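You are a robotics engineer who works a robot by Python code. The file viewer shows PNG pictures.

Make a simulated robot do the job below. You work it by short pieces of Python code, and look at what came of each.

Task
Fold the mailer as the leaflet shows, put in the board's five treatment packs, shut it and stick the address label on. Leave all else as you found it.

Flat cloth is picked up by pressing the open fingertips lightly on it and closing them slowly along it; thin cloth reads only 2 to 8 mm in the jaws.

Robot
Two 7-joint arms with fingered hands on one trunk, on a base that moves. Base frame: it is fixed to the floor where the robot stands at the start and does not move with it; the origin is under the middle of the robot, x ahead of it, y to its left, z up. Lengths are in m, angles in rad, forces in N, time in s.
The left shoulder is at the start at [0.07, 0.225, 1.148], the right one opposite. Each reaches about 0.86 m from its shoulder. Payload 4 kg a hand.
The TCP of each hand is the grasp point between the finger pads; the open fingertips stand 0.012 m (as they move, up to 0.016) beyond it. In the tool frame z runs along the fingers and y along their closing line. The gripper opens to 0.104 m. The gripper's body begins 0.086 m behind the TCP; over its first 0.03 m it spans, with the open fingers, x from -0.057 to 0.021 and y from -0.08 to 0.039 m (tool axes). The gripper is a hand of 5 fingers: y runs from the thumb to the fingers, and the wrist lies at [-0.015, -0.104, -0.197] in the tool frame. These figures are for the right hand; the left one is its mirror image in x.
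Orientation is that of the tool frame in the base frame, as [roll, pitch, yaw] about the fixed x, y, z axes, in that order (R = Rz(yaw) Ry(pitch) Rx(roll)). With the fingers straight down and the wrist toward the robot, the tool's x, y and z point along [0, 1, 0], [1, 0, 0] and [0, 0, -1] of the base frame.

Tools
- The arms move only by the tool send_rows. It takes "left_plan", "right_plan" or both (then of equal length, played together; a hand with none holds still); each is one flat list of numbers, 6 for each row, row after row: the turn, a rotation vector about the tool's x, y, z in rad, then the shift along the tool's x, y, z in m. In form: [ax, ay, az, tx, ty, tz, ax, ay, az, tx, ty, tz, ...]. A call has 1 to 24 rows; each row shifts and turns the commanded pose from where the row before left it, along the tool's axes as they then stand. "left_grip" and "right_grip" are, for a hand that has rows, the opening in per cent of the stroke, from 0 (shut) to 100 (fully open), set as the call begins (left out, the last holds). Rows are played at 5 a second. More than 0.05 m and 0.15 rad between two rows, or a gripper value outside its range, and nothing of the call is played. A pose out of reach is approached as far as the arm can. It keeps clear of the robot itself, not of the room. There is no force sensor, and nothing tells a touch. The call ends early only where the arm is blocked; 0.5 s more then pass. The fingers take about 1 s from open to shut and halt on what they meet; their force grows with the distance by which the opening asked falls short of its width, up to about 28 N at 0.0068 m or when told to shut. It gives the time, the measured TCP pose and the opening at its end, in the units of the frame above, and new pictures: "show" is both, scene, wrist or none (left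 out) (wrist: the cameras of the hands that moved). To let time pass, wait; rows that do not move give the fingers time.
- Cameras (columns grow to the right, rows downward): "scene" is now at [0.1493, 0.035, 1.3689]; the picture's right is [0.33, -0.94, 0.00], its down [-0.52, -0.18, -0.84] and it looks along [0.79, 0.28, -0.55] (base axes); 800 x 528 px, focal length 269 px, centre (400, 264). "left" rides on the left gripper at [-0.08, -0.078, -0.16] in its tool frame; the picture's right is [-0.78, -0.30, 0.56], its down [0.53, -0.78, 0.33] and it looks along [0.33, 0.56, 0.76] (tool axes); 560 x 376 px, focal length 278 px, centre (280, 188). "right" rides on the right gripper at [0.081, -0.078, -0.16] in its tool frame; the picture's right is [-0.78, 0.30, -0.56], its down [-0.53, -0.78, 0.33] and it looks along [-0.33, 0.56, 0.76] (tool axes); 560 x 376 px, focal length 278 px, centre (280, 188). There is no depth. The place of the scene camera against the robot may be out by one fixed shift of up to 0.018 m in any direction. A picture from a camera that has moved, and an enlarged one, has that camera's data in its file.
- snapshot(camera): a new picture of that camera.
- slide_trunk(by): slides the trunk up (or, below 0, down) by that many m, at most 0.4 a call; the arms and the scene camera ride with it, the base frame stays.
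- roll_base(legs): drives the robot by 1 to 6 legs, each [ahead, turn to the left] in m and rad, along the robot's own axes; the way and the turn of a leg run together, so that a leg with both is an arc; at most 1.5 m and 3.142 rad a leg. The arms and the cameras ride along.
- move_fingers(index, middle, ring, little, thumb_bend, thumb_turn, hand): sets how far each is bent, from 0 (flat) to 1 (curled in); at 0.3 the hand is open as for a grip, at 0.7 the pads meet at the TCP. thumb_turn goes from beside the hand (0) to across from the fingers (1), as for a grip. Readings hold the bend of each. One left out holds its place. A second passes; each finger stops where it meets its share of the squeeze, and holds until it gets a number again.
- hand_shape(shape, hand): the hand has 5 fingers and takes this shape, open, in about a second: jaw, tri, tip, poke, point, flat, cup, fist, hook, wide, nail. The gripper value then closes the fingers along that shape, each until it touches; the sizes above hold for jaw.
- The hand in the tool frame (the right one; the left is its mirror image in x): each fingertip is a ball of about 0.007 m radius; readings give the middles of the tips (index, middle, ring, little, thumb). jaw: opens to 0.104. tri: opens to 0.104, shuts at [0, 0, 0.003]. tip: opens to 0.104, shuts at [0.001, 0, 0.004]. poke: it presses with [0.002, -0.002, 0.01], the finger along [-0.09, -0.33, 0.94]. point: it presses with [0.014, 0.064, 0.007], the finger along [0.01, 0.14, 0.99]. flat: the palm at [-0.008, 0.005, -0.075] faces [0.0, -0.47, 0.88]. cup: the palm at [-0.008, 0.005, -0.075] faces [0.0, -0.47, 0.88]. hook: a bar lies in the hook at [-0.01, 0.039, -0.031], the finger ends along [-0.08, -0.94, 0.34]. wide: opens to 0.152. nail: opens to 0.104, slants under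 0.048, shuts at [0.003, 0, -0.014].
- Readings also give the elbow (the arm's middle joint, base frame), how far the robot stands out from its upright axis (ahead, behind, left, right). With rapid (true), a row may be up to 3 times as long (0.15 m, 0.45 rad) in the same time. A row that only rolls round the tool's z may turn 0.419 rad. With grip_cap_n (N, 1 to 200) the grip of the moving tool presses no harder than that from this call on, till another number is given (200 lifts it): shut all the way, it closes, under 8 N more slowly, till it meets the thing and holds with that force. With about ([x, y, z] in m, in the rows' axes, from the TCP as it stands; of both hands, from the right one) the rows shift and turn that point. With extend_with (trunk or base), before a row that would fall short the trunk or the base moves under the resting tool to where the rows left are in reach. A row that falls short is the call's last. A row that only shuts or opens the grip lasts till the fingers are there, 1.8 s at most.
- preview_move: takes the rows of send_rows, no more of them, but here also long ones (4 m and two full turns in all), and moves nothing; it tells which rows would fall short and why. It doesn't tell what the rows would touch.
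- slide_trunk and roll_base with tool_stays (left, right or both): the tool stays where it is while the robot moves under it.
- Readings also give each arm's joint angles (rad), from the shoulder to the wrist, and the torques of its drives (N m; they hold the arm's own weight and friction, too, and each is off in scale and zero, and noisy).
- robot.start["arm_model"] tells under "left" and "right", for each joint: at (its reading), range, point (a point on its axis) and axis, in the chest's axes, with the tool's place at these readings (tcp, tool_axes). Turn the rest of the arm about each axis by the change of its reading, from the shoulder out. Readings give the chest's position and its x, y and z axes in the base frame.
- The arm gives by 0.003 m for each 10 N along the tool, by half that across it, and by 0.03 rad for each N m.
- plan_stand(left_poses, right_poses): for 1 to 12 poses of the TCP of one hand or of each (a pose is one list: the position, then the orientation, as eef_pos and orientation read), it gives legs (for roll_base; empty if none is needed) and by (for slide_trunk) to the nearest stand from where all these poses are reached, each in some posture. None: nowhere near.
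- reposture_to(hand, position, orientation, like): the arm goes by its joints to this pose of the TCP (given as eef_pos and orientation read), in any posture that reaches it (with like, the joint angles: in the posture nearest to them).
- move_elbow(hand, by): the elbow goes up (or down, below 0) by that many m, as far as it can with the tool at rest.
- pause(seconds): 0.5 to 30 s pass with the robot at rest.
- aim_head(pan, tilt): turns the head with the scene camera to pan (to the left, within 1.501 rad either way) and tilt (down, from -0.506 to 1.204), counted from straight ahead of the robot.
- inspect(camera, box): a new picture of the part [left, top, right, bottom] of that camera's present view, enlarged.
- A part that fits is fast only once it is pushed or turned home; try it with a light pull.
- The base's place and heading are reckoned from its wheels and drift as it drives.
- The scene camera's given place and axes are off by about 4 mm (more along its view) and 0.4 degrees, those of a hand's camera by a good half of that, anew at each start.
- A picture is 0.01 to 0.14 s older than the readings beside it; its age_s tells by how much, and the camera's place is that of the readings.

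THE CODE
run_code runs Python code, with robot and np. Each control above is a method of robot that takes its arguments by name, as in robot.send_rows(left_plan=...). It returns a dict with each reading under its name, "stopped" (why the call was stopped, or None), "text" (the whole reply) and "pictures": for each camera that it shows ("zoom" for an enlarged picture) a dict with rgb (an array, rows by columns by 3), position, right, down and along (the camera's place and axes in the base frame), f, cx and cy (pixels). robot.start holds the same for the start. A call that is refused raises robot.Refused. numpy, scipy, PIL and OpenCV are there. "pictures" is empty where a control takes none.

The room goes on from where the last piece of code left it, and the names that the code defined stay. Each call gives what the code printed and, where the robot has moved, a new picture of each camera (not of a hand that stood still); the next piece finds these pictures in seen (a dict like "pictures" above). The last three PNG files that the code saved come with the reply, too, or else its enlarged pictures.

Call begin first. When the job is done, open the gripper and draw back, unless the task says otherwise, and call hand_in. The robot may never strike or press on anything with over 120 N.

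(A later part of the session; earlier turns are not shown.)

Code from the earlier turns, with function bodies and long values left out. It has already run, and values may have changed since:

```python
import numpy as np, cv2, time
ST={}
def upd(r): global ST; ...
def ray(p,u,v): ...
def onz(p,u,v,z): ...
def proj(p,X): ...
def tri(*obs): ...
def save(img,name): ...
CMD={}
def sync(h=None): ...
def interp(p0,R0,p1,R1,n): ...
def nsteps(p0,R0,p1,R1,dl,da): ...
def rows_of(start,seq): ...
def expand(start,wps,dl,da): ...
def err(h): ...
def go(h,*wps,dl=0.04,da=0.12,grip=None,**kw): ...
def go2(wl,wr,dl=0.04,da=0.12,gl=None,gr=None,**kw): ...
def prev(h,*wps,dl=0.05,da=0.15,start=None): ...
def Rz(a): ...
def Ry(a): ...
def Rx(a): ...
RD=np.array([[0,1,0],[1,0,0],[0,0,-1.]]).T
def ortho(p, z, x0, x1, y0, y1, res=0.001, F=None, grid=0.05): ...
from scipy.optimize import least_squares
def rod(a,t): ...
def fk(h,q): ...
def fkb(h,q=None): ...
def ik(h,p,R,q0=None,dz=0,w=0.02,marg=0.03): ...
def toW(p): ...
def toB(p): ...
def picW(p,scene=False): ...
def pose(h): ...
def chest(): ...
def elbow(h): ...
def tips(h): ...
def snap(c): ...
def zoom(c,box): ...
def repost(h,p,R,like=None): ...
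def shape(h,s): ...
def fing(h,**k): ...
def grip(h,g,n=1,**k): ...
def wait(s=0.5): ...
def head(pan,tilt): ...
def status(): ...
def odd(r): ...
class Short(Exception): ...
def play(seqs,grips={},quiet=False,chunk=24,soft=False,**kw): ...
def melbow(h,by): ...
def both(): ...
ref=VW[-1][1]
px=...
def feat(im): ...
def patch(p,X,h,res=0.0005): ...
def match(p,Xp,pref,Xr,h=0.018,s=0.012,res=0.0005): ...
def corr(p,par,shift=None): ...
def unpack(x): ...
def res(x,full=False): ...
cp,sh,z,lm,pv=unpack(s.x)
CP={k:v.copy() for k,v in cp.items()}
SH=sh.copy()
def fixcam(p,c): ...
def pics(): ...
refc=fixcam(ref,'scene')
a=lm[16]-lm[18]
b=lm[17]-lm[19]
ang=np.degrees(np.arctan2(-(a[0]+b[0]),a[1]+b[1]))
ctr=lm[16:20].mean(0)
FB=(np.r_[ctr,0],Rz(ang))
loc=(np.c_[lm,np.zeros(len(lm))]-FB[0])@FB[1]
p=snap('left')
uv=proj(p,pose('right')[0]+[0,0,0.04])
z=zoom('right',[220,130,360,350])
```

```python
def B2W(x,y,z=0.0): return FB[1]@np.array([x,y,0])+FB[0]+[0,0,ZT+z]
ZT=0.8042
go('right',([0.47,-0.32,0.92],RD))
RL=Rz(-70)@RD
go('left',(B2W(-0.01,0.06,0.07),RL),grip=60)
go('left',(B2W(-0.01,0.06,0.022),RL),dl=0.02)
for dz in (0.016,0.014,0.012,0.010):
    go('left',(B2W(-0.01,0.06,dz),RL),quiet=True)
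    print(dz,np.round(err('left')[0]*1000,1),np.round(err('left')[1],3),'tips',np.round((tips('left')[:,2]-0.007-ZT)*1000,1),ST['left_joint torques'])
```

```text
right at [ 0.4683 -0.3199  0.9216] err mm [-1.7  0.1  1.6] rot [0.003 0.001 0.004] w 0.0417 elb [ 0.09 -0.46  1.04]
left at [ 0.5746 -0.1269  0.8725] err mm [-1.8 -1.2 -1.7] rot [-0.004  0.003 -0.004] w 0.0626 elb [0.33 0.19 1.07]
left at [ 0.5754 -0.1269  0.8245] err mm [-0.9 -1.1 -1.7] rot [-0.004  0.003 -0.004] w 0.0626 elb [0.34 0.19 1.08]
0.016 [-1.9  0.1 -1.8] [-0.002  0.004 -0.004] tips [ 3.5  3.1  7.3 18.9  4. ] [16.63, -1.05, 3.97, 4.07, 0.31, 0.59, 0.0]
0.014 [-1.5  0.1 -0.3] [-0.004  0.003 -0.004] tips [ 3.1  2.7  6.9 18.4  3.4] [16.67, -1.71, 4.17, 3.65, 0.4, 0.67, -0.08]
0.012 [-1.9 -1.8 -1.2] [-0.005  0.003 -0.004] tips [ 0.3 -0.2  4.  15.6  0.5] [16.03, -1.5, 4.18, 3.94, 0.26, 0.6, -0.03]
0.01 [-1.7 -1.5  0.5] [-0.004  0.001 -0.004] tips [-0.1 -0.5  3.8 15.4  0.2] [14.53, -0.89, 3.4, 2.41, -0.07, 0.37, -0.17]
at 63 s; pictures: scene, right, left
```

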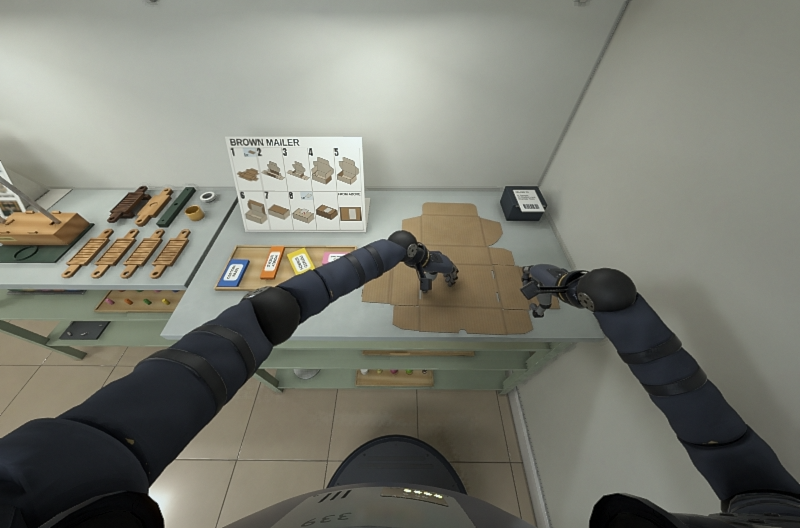

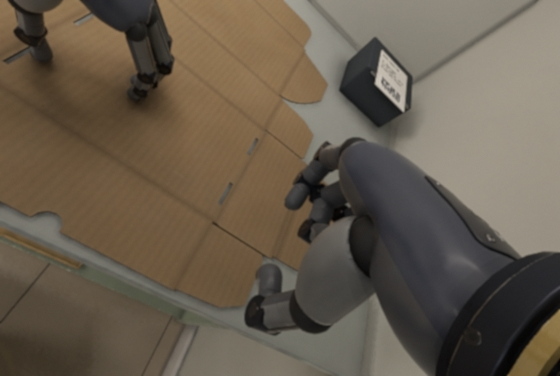

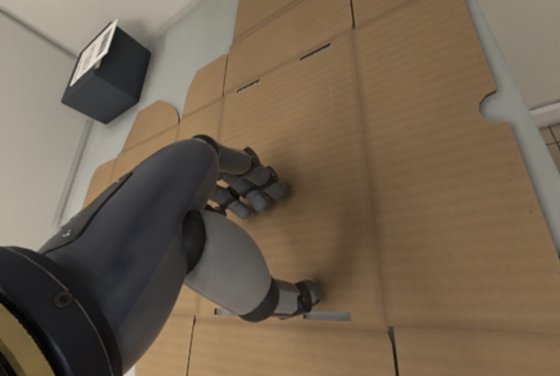

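```python
melbow('right',-0.08)
go('left',(B2W(-0.01,0.06,0.0085),RL))
FBn=(np.array([0.538,-0.18,0]),Rz(0))
FB=FBn
go('left',(B2W(-0.01,0.06,0.0085),Rz(2.15)@RL),dl=0.006)
print(np.round((tips('left')[:,2]-0.007-ZT)*1000,1),ST['left_joint torques'])
src=r'''
def panels(a):
    # a: angles in deg; returns dict name -> 3D polygon in box frame (z=0 at the top of the flat blank)
    g=lambda k:a.get(k,0.0)
    def H(p,ax,deg):
        T=np.eye(4);R=rod(np.array(ax,float),np.radians(deg));T[:3,:3]=R;p=np.array(p,float);T[:3,3]=p-R@p;return T
    out={};TT={}
    def put(n,T,pts):
        P=np.array([[x/1000,y/1000,0,1] for x,y in pts]);out[n]=(P@T.T)[:,:3];TT[n]=T
    I=np.eye(4)
    put('base',I,[(-75,-116),(75,-116),(75,116),(-75,116)])
    Tf=H([-0.075,0,0],[0,1,0],g('F'));put('F',Tf,[(-75,-114),(-151,-114),(-151,114),(-75,114)])
    Tb=H([0.075,0,0],[0,-1,0],g('B'));put('B',Tb,[(75,-114),(151,-114),(151,114),(75,114)])
    Tl=Tb@H([0.151,0,0],[0,-1,0],g('L'));put('L',Tl,[(151,-106),(299,-106),(299,106),(151,106)])
    Tt=Tl@H([0.299,0,0],[0,-1,0],g('T'));put('T',Tt,[(299,-101),(350,-100),(364,-93),(369,-80),(369,80),(364,93),(350,100),(299,101)])
    for s,n in ((1,'l'),(-1,'r')):
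        put('EF'+n,Tf@H([0,s*0.114,0],[s,0,0],g('EF'+n)),[(-79,s*114),(-79,s*184),(-134,s*184),(-147,s*161),(-150,s*114)])
        put('EB'+n,Tb@H([0,s*0.114,0],[s,0,0],g('EB'+n)),[(79,s*114),(79,s*184),(134,s*184),(147,s*161),(150,s*114)])
        put('W'+n,Tl@H([0,s*0.105,0],[s,0,0],g('W'+n)),[(154,s*106),(160,s*124),(178,s*146),(216,s*173),(269,s*173),(292,s*106)])
        Ts=H([0,s*0.1165,0],[s,0,0],g('S'+n));put('S'+n,Ts,[(-76,s*116.5),(-76,s*193),(76,s*193),(76,s*116.5)])
        Tp=Ts@H([0,s*0.193,0],[s,0,0],g('I'+n)/2);Ti=Tp@H([0,s*0.200,0],[s,0,0],g('I'+n)/2)
        put('I'+n,Ti,[(-73,s*200),(-70,s*274),(70,s*274),(73,s*200)])
    return out,TT
def bpts(P): return np.array(P)@FB[1].T+FB[0]+[0,0,ZT]
def W2B(P): return (np.array(P)-FB[0]-[0,0,ZT])@FB[1]
def draw(p,a={},only=None,up=1):
    im=np.ascontiguousarray(p['rgb']).copy()
    if up!=1: im=cv2.resize(im,None,fx=up,fy=up,interpolation=cv2.INTER_CUBIC)
    for n,P in panels(a)[0].items():
        if only and n not in only: continue
        Wp=bpts(P)
        if ((Wp-p['position'])@p['along']).min()<0.01: continue
        uv=proj(p,Wp)*up-0.5
        cv2.polylines(im,[np.round(uv*16).astype(np.int32)],True,(0,255,255),1,cv2.LINE_AA,4)
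    return im
def szoom(c=None,half=110,cam='scene'):
    p=snap(cam);c=B2W(0,0,0.04) if c is None else c
    u,v=proj(p,c);h,w=p['rgb'].shape[:2];hv=half*h/w
    u=np.clip(u,half,w-half);v=np.clip(v,hv,h-hv)
    return zoom(cam,[u-half,v-hv,u+half,v+hv])
'''
open('h7.py','w').write(src); exec(src)
z=szoom(B2W(0.08,0,0),130); save(draw(z,up=1.5),'a.png')
```

```text
right elbow [ 0.0926 -0.3501  0.9645] [0.024, 0.379, 0.14, 2.117, 0.396, -1.508, 0.077] {}
left at [ 0.5742 -0.1274  0.8147] err mm [-2.1 -1.7  2. ] rot [-0.005 -0.001 -0.004] w 0.0624 elb [0.34 0.19 1.08]
left at [ 0.5268 -0.1209  0.8152] err mm [-1.2 -0.9  2.5] rot [-0.002  0.007 -0.001] w 0.0625 elb [0.33 0.24 1.07]
[ 0.3  0.9  4.  15.5  1.5] [13.55, -1.13, 3.47, 2.51, 0.0, 0.15, -0.07]
at 67 s; pictures: scene, left, a.png
```

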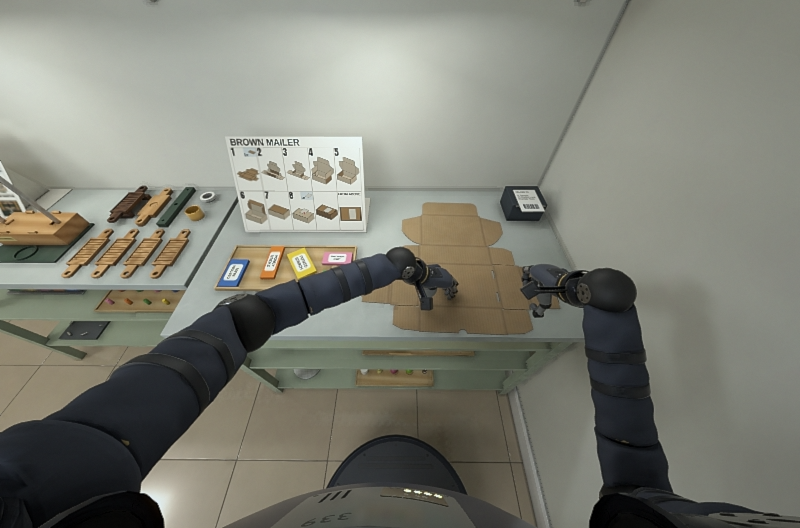

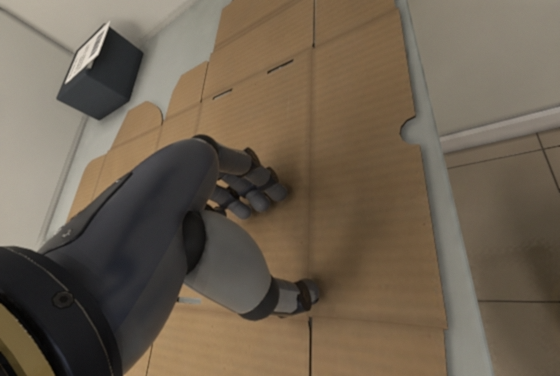

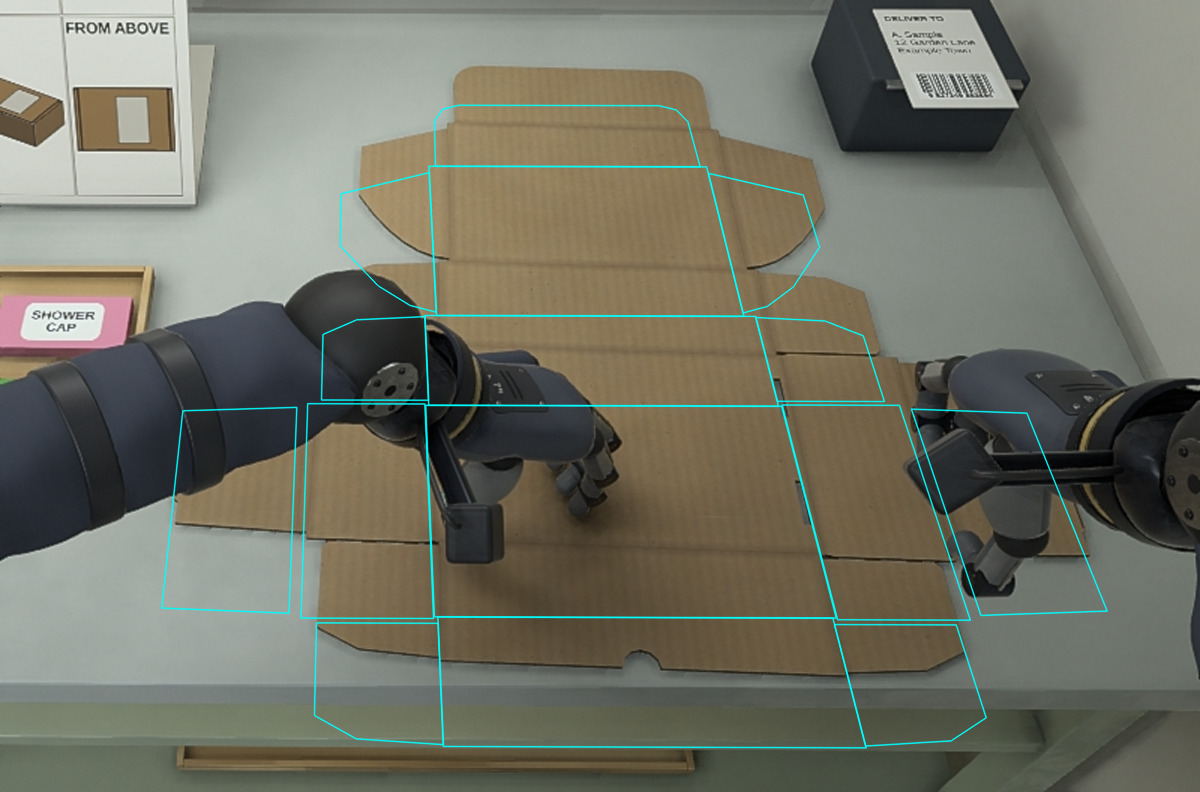

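```python
FB=(np.r_[ctr,0],Rz(ang))
p,R=CMD['left']
go('left',(p+[0,0.06,0.09],None))
shape('left','flat'); wait(0.7)
print(ST['left_bend'],ST['left_fingertips'])
for b in (0.0,0.1,0.2,0.3,0.4,0.5,0.6,0.7,0.8,0.9,1.0):
    fing('left',index=b,middle=b,ring=b,little=b); print(b,ST['left_bend'],ST['left_fingertips'][:4])
```

```text
left at [ 0.5266 -0.0609  0.902 ] err mm [-1.4 -0.9 -0.7] rot [-0.001  0.009 -0.003] w 0.0626 elb [0.34 0.31 1.1 ]
[0.01, 0.0, 0.02, 0.03, 0.7, 0.0] [[-0.0124, 0.0961, -0.0245], [0.0103, 0.1053, -0.0194], [0.0322, 0.0946, -0.0182], [0.054, 0.0735, -0.0331], [-0.0405, 0.0569, -0.0469]]
0.0 [0.01, 0.0, 0.0, 0.0, 0.32, 0.0] [[-0.0124, 0.0961, -0.0245], [0.0103, 0.1053, -0.0194], [0.0332, 0.098, -0.0237], [0.0545, 0.0762, -0.0361]]
0.1 [0.09, 0.09, 0.1, 0.09, 0.33, 0.05] [[-0.0097, 0.0861, -0.013], [0.0106, 0.0932, -0.0077], [0.0305, 0.0874, -0.0127], [0.0521, 0.0706, -0.0291]]
0.2 [0.19, 0.2, 0.2, 0.22, 0.33, 0.1] [[-0.0078, 0.0734, -0.0034], [0.011, 0.0775, -0.0001], [0.0298, 0.0745, -0.0047], [0.0502, 0.0619, -0.0219]]
0.3 [0.31, 0.3, 0.3, 0.32, 0.33, 0.12] [[-0.0064, 0.0568, 0.0026], [0.0105, 0.0594, 0.0043], [0.0285, 0.0603, 0.0008], [0.0473, 0.0549, -0.0174]]
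0.4 [0.4, 0.39, 0.4, 0.44, 0.33, 0.13] [[-0.0057, 0.047, 0.0039], [0.0104, 0.047, 0.0035], [0.0283, 0.0466, -0.0002], [0.0474, 0.043, -0.0129]]
0.5 [0.5, 0.5, 0.5, 0.5, 0.33, 0.13] [[-0.0058, 0.0327, 0.0037], [0.0107, 0.0324, 0.0043], [0.0283, 0.034, 0.0004], [0.0478, 0.0339, -0.0122]]
0.6 [0.6, 0.6, 0.6, 0.6, 0.33, 0.09] [[-0.0064, 0.0195, 0.0044], [0.0113, 0.0197, 0.0045], [0.0287, 0.0215, -0.0004], [0.0478, 0.0224, -0.0116]]
0.7 [0.69, 0.7, 0.7, 0.7, 0.33, 0.09] [[-0.0057, 0.0075, 0.0039], [0.0111, 0.0073, 0.0041], [0.0274, 0.0078, 0.0006], [0.049, 0.0084, -0.012]]
0.8 [0.76, 0.8, 0.79, 0.78, 0.33, 0.09] [[-0.0047, -0.007, -0.0059], [0.0107, -0.0102, -0.0145], [0.025, -0.0107, -0.018], [0.0418, -0.008, -0.0242]]
0.9 [0.84, 0.9, 0.89, 0.88, 0.33, 0.09] [[-0.005, -0.0158, -0.0235], [0.0095, -0.0134, -0.0389], [0.0241, -0.0173, -0.042], [0.0367, -0.0165, -0.0455]]
1.0 [0.93, 1.0, 1.0, 0.98, 0.33, 0.09] [[-0.004, -0.0162, -0.0444], [0.0096, -0.0073, -0.0569], [0.0251, -0.0107, -0.062], [0.0386, -0.0132, -0.0636]]
at 82 s; pictures: scene, left
```

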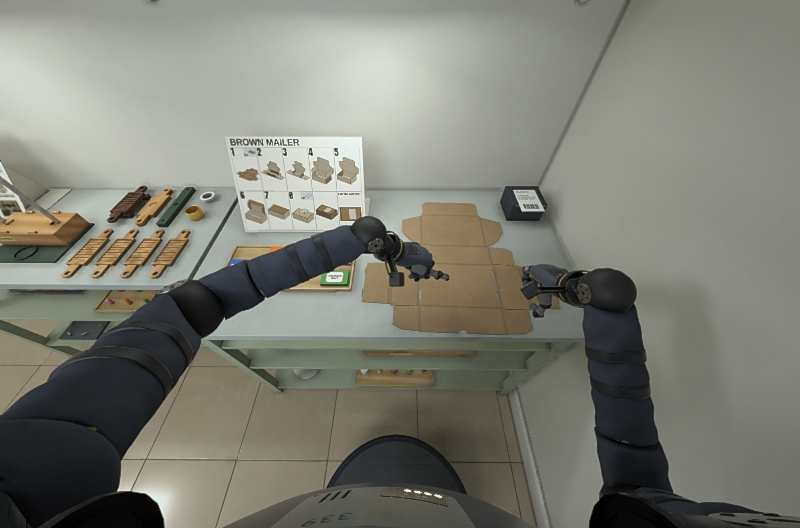

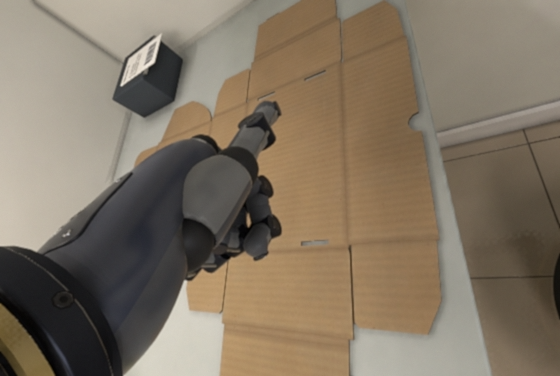

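```python
def at(X,R,pt): return (np.array(X,float)-R@np.array(pt,float),R)
def tz(h): return np.round((tips(h)[:,2]-0.007-ZT)*1000,1)
fing('left',index=0.1,middle=0.045,ring=0.1,little=0.1); print(ST['left_fingertips'])
PADL=np.array([0.0105,0.09,-0.006])
RL=Rz(-45)@RD
go('left',at(B2W(0.04,0.0,0.05),RL,PADL))
go('left',at(B2W(0.04,0.0,0.01),RL,PADL),dl=0.02)
for dz in (0.003,0,-0.002,-0.004):
    go('left',at(B2W(0.04,0.0,dz),RL,PADL),quiet=True)
    print(dz,np.round(err('left')[0]*1000,1),np.round(err('left')[1],3),'tips',tz('left'),ST['left_joint torques'])
p,R=CMD['left']
go('left',(p+[-0.02,0.002,0],None),dl=0.005)
z=szoom(B2W(0.08,0,0),130); save(draw(z,up=1.5),'a.png')
```

```text
[[-0.0061, 0.0098, -0.0141], [0.0103, 0.0051, -0.0241], [0.0265, -0.002, -0.03], [0.0421, -0.0037, -0.0371], [-0.0395, 0.0573, -0.0475]]
left at [ 0.5508 -0.1313  0.8469] err mm [-2.2  0.1 -1.3] rot [-0.004  0.006 -0.   ] w 0.0385 elb [0.33 0.22 1.07]
left at [ 0.5508 -0.132   0.8058] err mm [-2.1 -0.6 -2.4] rot [-0.002  0.007 -0.002] w 0.0387 elb [0.32 0.21 1.06]
0.003 [-1.1 -0.4 -0.5] [-0.003  0.004 -0.003] tips [ 2.8 -0.6 -0.2 15.5 37.2] [14.97, -2.34, 4.77, 3.37, -0.29, 0.67, -0.04]
0 [-2.9  0.6 -0.7] [-0.002  0.005 -0.003] tips [-0.5 -0.6 -0.3 15.9 33.9] [15.15, -2.15, 4.19, 3.52, -0.24, 0.7, -0.01]
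-0.002 [-2.8 -0.2 -1. ] [-0.003  0.004 -0.003] tips [-3.  -1.1 -1.5 13.7 31.7] [14.52, -1.53, 4.47, 4.17, -0.41, 0.66, 0.02]
-0.004 [-2.9  0.6 -0.5] [-0.005  0.002 -0.003] tips [-1.9 -2.3 -2.7 12.4 30.3] [14.24, -1.94, 3.75, 3.48, -0.35, 0.36, 0.07]
left at [ 0.5307 -0.1288  0.7941] err mm [-2.3  0.5 -0.1] rot [-0.005  0.002 -0.001] w 0.0379 elb [0.31 0.22 1.05]
at 90 s; pictures: scene, left, a.png
```

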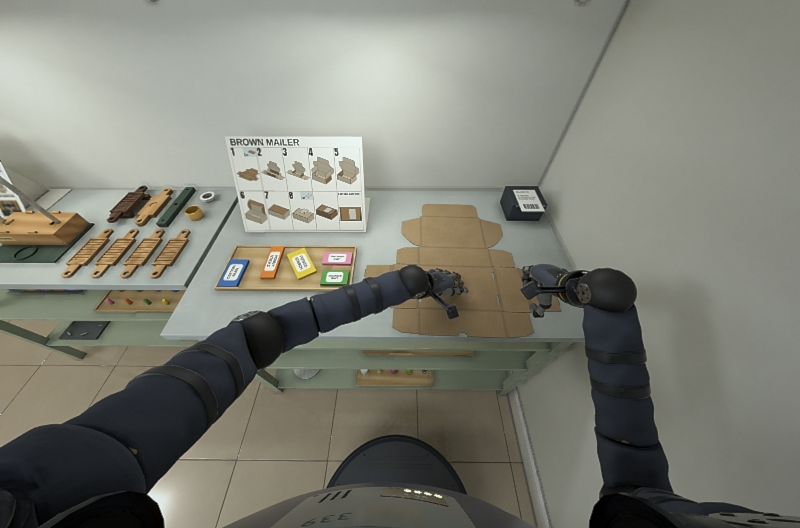

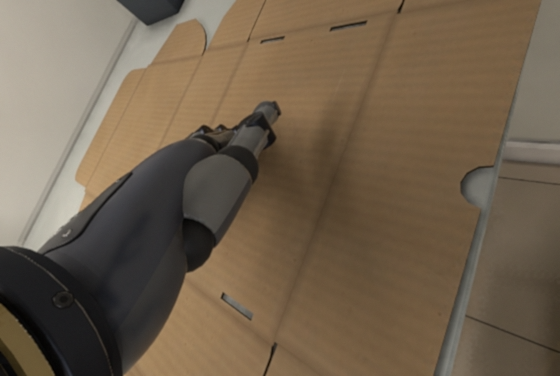

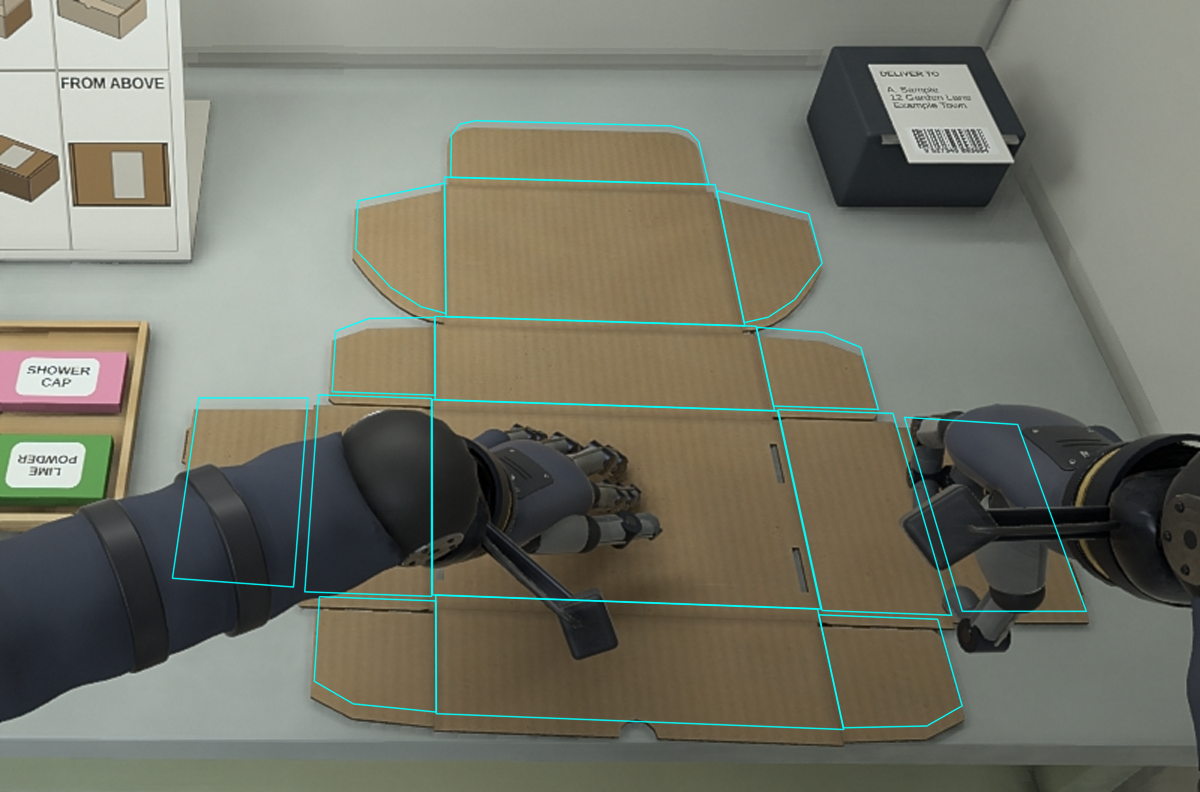

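```python
wait(0.5);print(ST['left_bend'],ST['left_fingertips'],tz('left'))
z=zoom('right',[0,0,240,160]);save(z['rgb'],'a.png')
```

```text
[0.08, 0.04, 0.1, 0.1, 0.34, 0.06] [[-0.0102, 0.0872, -0.0139], [0.0114, 0.1009, -0.0141], [0.0311, 0.085, -0.0126], [0.052, 0.0703, -0.03], [-0.0395, 0.0573, -0.0475]] [-1.6 -1.4 -3.  14.3 32. ]
at 90 s; pictures: scene, a.png
```

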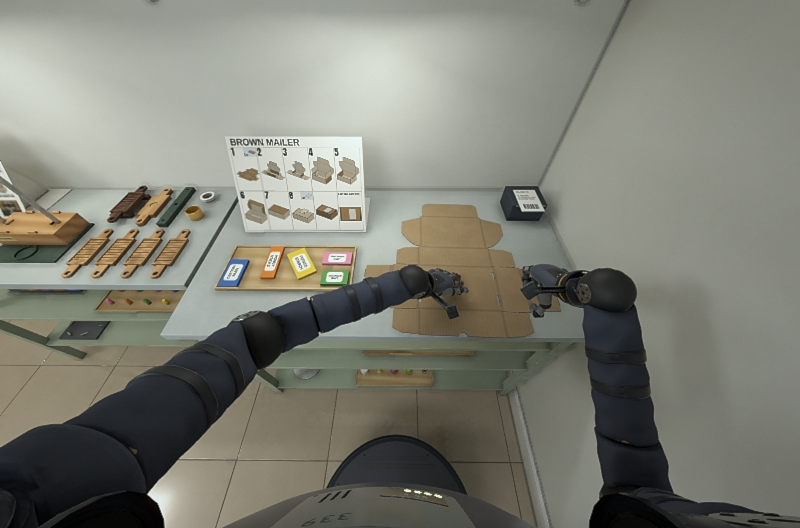

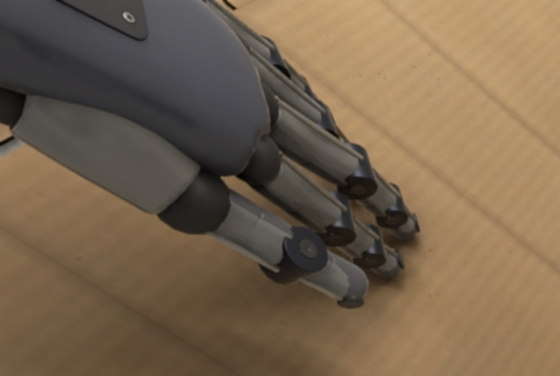

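```python
src=r'''
def bpatch(p,F,x,y,h,res=0.0005,z=0.0):
    return ortho(p,ZT+z,x-h,x+h-1e-9,y-h,y+h-1e-9,res=res,F=F,grid=0)
def track(p,idx=None,s=0.02,h=0.016,res=0.0005,thr=0.85,set_=True):
    global FB
    A=[];B=[];used=[]
    for j in (idx if idx is not None else range(len(LOC))):
        x,y=LOC[j][:2]
        T=bpatch(refc,FB0,x,y,h);I=bpatch(p,FB,x,y,h+s)
        m=cv2.matchTemplate(feat(I),feat(T),cv2.TM_CCOEFF_NORMED)
        _,mx,_,(u,v)=cv2.minMaxLoc(m)
        if mx<thr or min(u,v)==0 or u==m.shape[1]-1 or v==m.shape[0]-1: continue
        A.append([x,y]);B.append(B2W(x+s-v*res,y+s-u*res)[:2]);used.append(j)
    A=np.array(A);B=np.array(B)
    if len(A)<2: print('track failed',used);return None
    f=lambda q:(A@Rz(q[2])[:2,:2].T+q[:2]-B).ravel()*1000
    q0=np.r_[FB[0][:2],np.degrees(np.arctan2(FB[1][1,0],FB[1][0,0]))]
    r=least_squares(f,q0,loss='cauchy',x_scale=[0.001,0.001,0.3]);e=np.linalg.norm(f(r.x).reshape(-1,2),axis=1)
    print('box',r.x,'n',len(A),'inl',(e<2).sum(),'med',np.median(e).round(2))
    if set_: FB=(np.r_[r.x[:2],0],Rz(r.x[2]))
    return r.x
def settle(h,n=6):
    for i in range(n):
        a=np.array(ST[h+'_fingertips']);wait(0.5)
        if np.abs(np.array(ST[h+'_fingertips'])-a).max()<0.0012: break
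def setbox(x,y,a):
    global FB
    FB=(np.array([x,y,0.]),Rz(a))
'''
open('h8.py','w').write(src); exec(src)
FB0=(np.r_[ctr,0],Rz(ang)); LOC=loc.copy()
track(szoom(B2W(0.08,0,0),130))
p,R=CMD['left']
go('left',(p+[0,0,-0.003],None)); print(tz('left'),ST['left_joint torques'])
go('left',(p+[-0.02,0.002,-0.003],None),dl=0.005); print(tz('left'),ST['left_joint torques'],ST['left_fingertips'])
z=szoom(B2W(0.08,0,0),130);track(z,s=0.025); save(draw(z,up=1.5),'a.png')
```

```text
box [ 0.5751 -0.1849 -1.9983] n 22 inl 22 med 0.29
left at [ 0.5324 -0.1307  0.7929] err mm [-0.5 -1.3  1.7] rot [-0.012 -0.007 -0.004] w 0.0391 elb [0.31 0.22 1.05]
[-3.3 -2.  -4.7 12.4 30.1] [10.92, -0.51, 3.48, 2.09, -0.17, -0.03, -0.04]
left at [ 0.5128 -0.1281  0.7935] err mm [-0.2 -0.7  2.3] rot [-0.015 -0.006 -0.   ] w 0.0387 elb [0.31 0.23 1.04]
[-2.  -1.8 -2.3 13.  30.9] [10.84, -0.34, 3.18, 3.2, 0.19, -0.1, -0.05] [[-0.011, 0.0874, -0.0144], [0.011, 0.0999, -0.0145], [0.0319, 0.0872, -0.0143], [0.052, 0.0703, -0.03], [-0.0395, 0.0573, -0.0475]]
box [ 0.568  -0.1843 -2.0854] n 22 inl 22 med 0.27
at 93 s; pictures: scene, left, a.png
```

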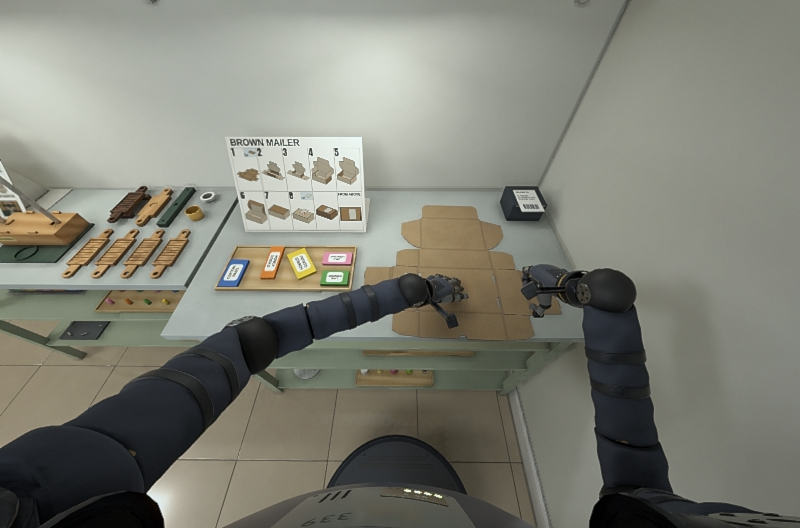

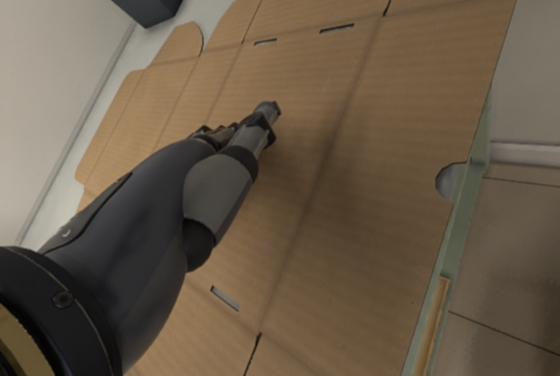

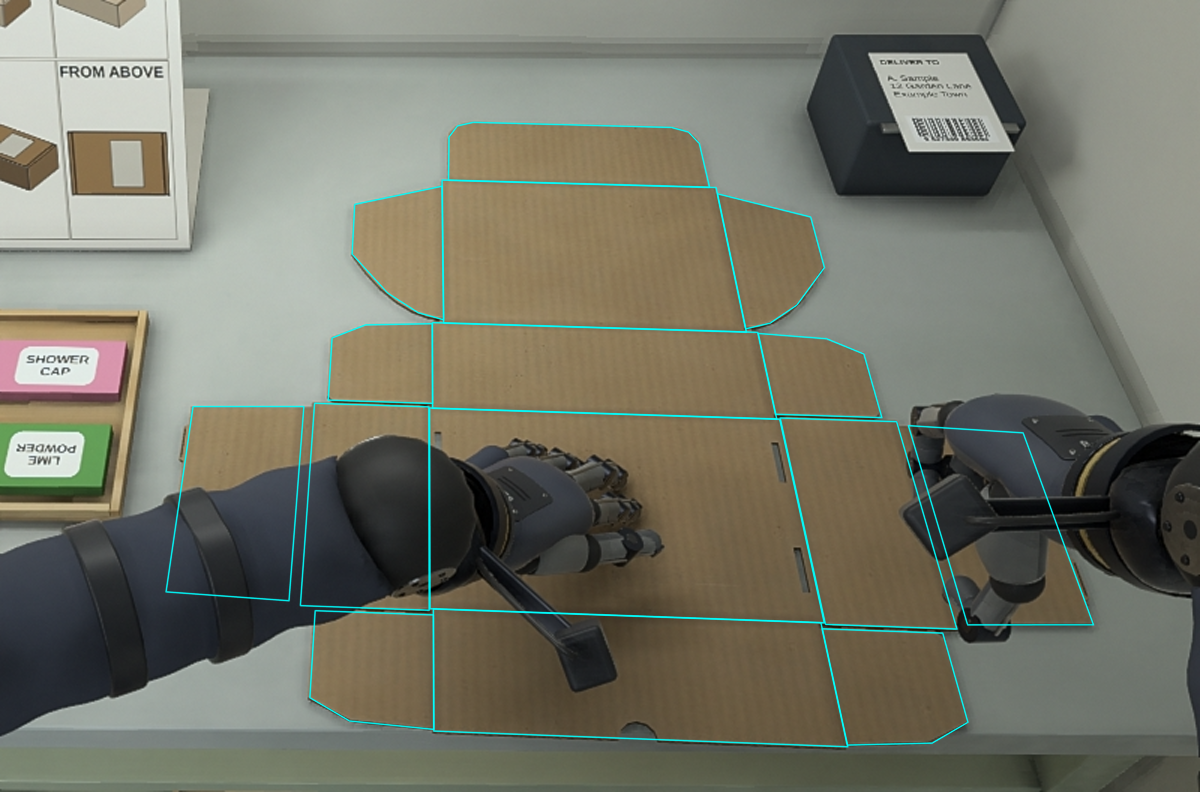

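```python
p,R=CMD['left']
go('left',(p+[-0.035,0.015,0.001],None),dl=0.005); print(tz('left'),ST['left_joint torques'])
z=szoom(B2W(0.08,0,0),130);track(z,s=0.03)
print(W2B(tips('left')))
save(draw(z,up=1.5),'a.png')
```

```text
left at [ 0.4769 -0.1136  0.7959] err mm [-1.  -1.2  3.7] rot [-0.01  -0.007 -0.004] w 0.0406 elb [0.29 0.25 1.03]
[ 6.4 -1.3 -2.6 15.5 33. ] [8.84, -0.04, 3.16, 3.03, 0.41, -0.12, 0.08]
box [ 0.5571 -0.1821 -1.8721] n 23 inl 22 med 0.36
[[-0.0196 -0.0045  0.0134]
 [-0.003   0.0057  0.0057]
 [-0.0009  0.0283  0.0044]
 [ 0.0042  0.0557  0.0225]
 [-0.0682 -0.0017  0.04  ]]
at 95 s; pictures: scene, left, a.png
```

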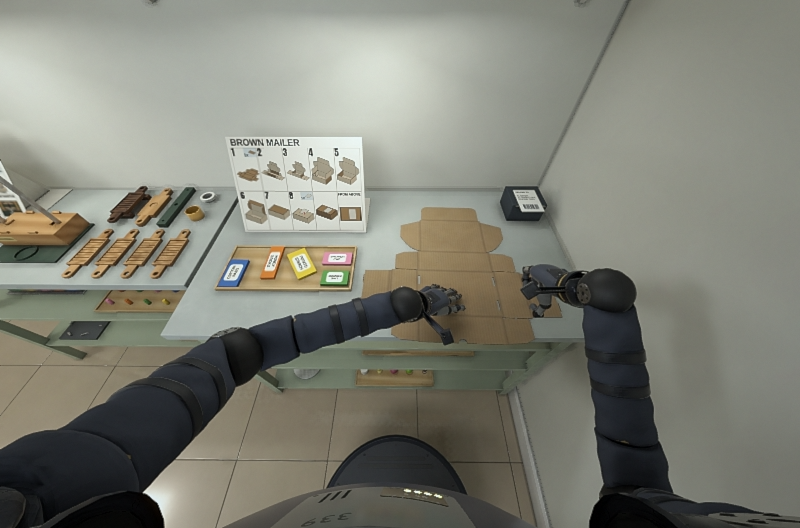

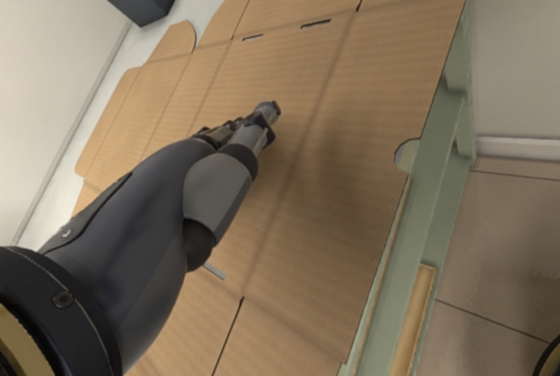

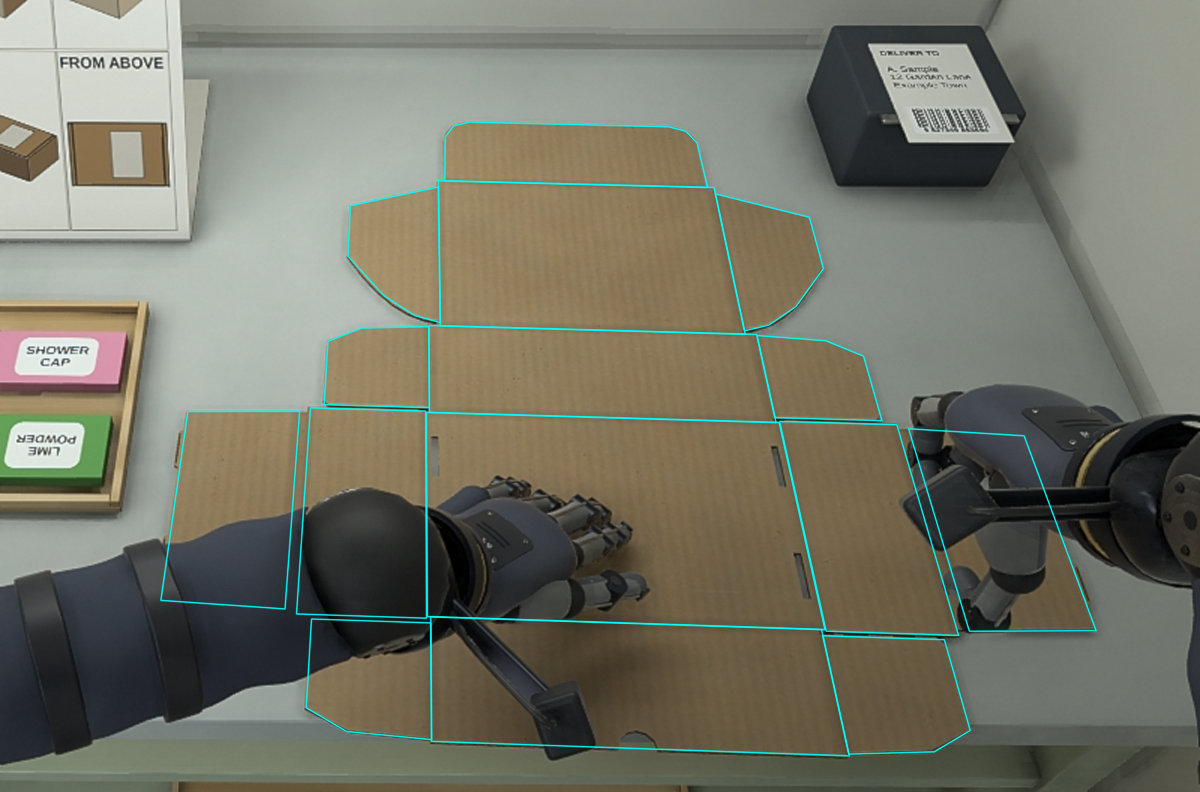

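```python
p,R=CMD['left']
go('left',(p+[0,0,0.03],None),dl=0.015); go('left',(B2W(0.0,0.08,0.08),Rz(-80)@RD))
shape('left','jaw'); grip('left',60,n=3); settle('left')
def hold(h,x,y,yaw,press=0.0035,zup=0.05):
    R=FB[1]@Rz(yaw)@RD
    ft=np.array(ST[h+'_fingertips']);zc=ft[:,2].max()+0.007
    go(h,(B2W(x,y,zc+zup),R),quiet=True)
    go(h,(B2W(x,y,zc+0.008),R),(B2W(x,y,zc-press),R),dl=0.012)
    print('tips',tz(h))
hold('left',0.003,0.065,-80)
grip('right',46,n=3); settle('right'); print(ST['right_fingertips'])
THR=np.array(ST['right_fingertips'][4])
RF=FB[1]@Ry(-35)@RD
def fw(th,r,y,off=0.008):
    t=np.radians(th);return B2W(-0.075-r*np.cos(t)-off*np.sin(t),y,-0.001+r*np.sin(t)-off*np.cos(t))
X=fw(0,0.069,-0.075)
print(X, ik('right',*at(X,RF,THR)))
go('right',at(X+[-0.03,0,0.06],RF,THR))
go('right',at(X+[-0.025,0,-0.008],RF,THR),dl=0.02)
```

```text
left at [ 0.4758 -0.1124  0.8216] err mm [-2.1 -0.1 -0.6] rot [-0.002  0.005 -0.002] w 0.0406 elb [0.3  0.26 1.04]
left at [ 0.558  -0.1044  0.882 ] err mm [-1.7 -2.3 -2.2] rot [ 0.     0.007 -0.004] w 0.0408 elb [0.36 0.24 1.11]
left at [ 0.5578 -0.104   0.8819] err mm [-1.9 -1.8 -2.3] rot [-0.     0.004 -0.001] w 0.062 elb [0.36 0.24 1.11]
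left at [ 0.5614 -0.1198  0.8157] err mm [-0.9 -2.6  3.5] rot [-0.002  0.001 -0.004] w 0.0614 elb [0.34 0.19 1.09]
tips [ 1.   0.4  4.7 16.   0.9]
right at [ 0.467  -0.3199  0.9213] err mm [-3.   0.1  1.3] rot [0.001 0.001 0.004] w 0.0487 elb [ 0.1  -0.35  0.96]
[[0.001, 0.031, -0.0142], [-0.0083, -0.0047, -0.0474], [-0.0236, -0.0067, -0.0556], [-0.0378, -0.0077, -0.0622], [0.0011, -0.0326, -0.0145]]
[ 0.4107 -0.2523  0.7952] (array([-0.4505,  0.048 ,  0.0695,  1.8878,  0.1785, -0.1865, -0.1088]), np.float64(2.1458479336412837e-05), np.float64(0.0002534974290415899), array([[ 0.0677, -0.1584,  1.2689],
       [ 0.0676, -0.2284,  1.2689],
       [ 0.0246, -0.2331,  1.1798],
       [-0.0578, -0.2455,  0.9635],
       [ 0.0378, -0.252 ,  0.9309],
       [ 0.2466, -0.2631,  0.9038],
       [ 0.2988, -0.2648,  0.8868]]))
right at [ 0.4126 -0.2536  0.8645] err mm [-3.1  1.   2.5] rot [-0.004 -0.001  0.005] w 0.0487 elb [-0.1  -0.27  0.98]
right at [ 0.4164 -0.2564  0.7953] err mm [-4.3 -1.8  1.3] rot [-0.003  0.002  0.007] w 0.0487 elb [-0.08 -0.26  0.98]
at 107 s; pictures: scene, right, left
```

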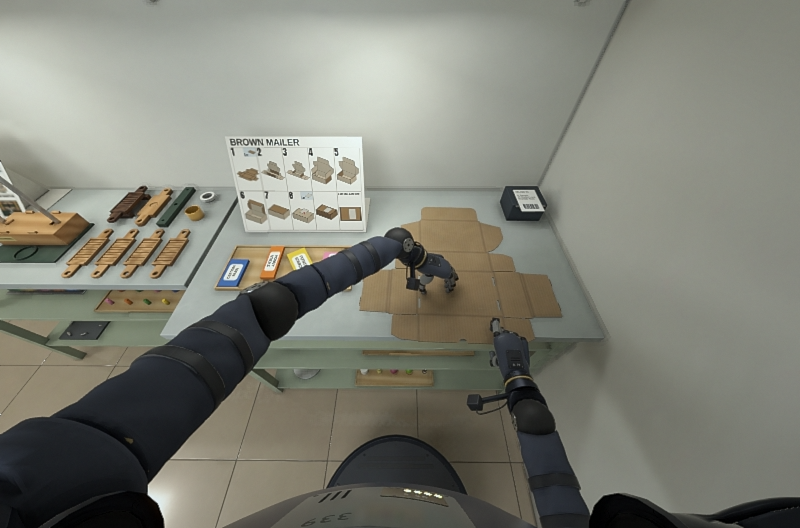

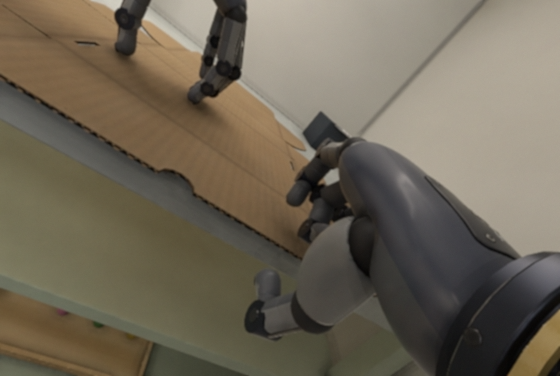

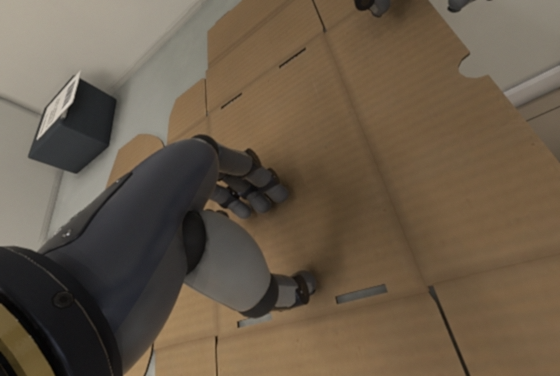

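```python
sync('right')
go('right',at(X+[0,0,-0.004],RF,THR),dl=0.01)
print(W2B(tips('right')[4]))
go('right',*[at(fw(t,r,-0.075),RF,THR) for t,r in ((3,0.069),(9,0.068),(15,0.066),(22,0.065),(30,0.064),(38,0.064),(45,0.064))],dl=0.01)
print(W2B(tips('right')[4]),ST['right_joint torques'])
z=szoom(B2W(0.0,0,0),110); save(draw(z,{'F':45},up=1.5),'a.png')
```

```text
right at [ 0.4481 -0.2535  0.7985] err mm [2.4 1.1 0.5] rot [-0.003  0.    -0.001] w 0.0487 elb [-0.05 -0.25  0.96]
[-0.1417 -0.0738 -0.0125]
right at [ 0.4652 -0.2547  0.8471] err mm [ 1.4  0.5 -2.5] rot [-0.002 -0.001 -0.003] w 0.0485 elb [-0.05 -0.26  0.96]
[-0.1236 -0.0767  0.0357] [4.98, 1.72, 0.84, 9.19, 0.38, 2.2, 0.26]
at 110 s; pictures: scene, right, a.png
```

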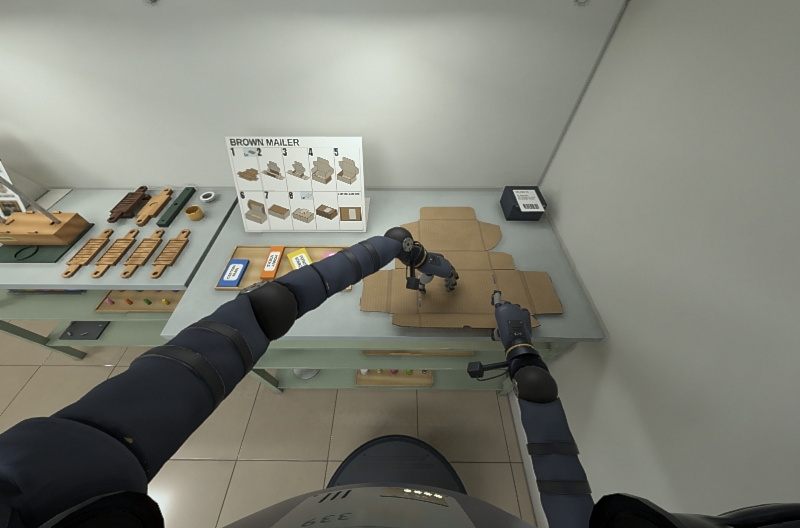

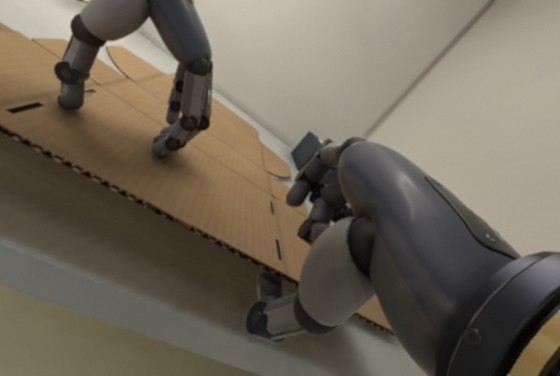

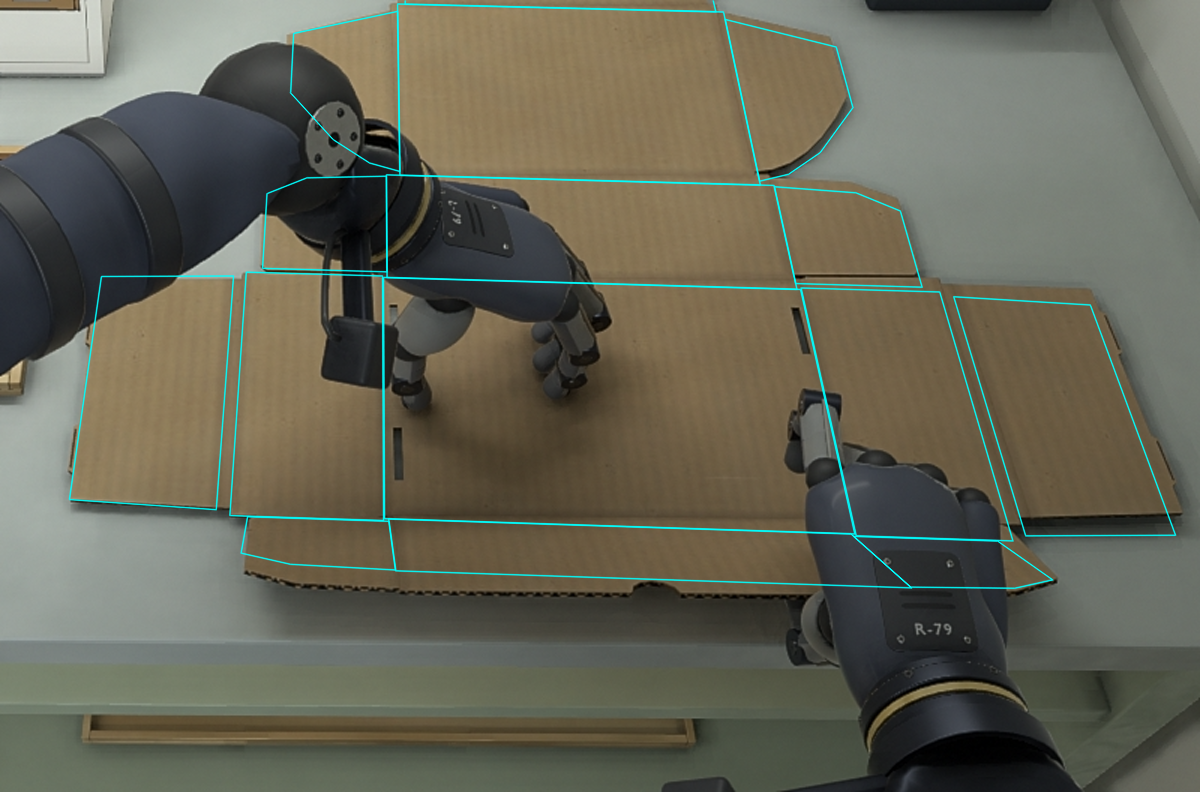

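```python
p,R=CMD['left']; go('left',(p+[0,0,-0.004],None)); print(tz('left'),ST['left_joint torques'])
go('right',*[at(fw(t,0.064,-0.07),RF,THR) for t in (52,60,68,76,83,90)],dl=0.01)
print(W2B(tips('right')[4]),ST['right_joint torques'])
z=szoom(B2W(0.0,0,0),110); track(z,idx=[0,1,2,3,4,10,11,12,13,14,15,16,17,18,19]); save(draw(z,{'F':90},up=1.5),'a.png')
```

```text
left at [ 0.5606 -0.121   0.8165] err mm [-1.6 -3.8  8.3] rot [-0.011 -0.003 -0.005] w 0.058 elb [0.34 0.19 1.09]
[ 1.7  2.5  6.  16.5  1.9] [10.19, 0.39, 1.21, 0.67, -1.03, -0.38, -0.1]
right at [ 0.5079 -0.2514  0.8732] err mm [ 1.1  0.2 -0.8] rot [-0.    -0.001 -0.001] w 0.0482 elb [-0.   -0.26  0.94]
[-0.0808 -0.07    0.062 ] [6.93, 2.28, 1.32, 7.54, 0.35, 1.77, 0.15]
box [ 0.5664 -0.18    1.9893] n 5 inl 2 med 2.12
at 112 s; pictures: scene, right, a.png
```

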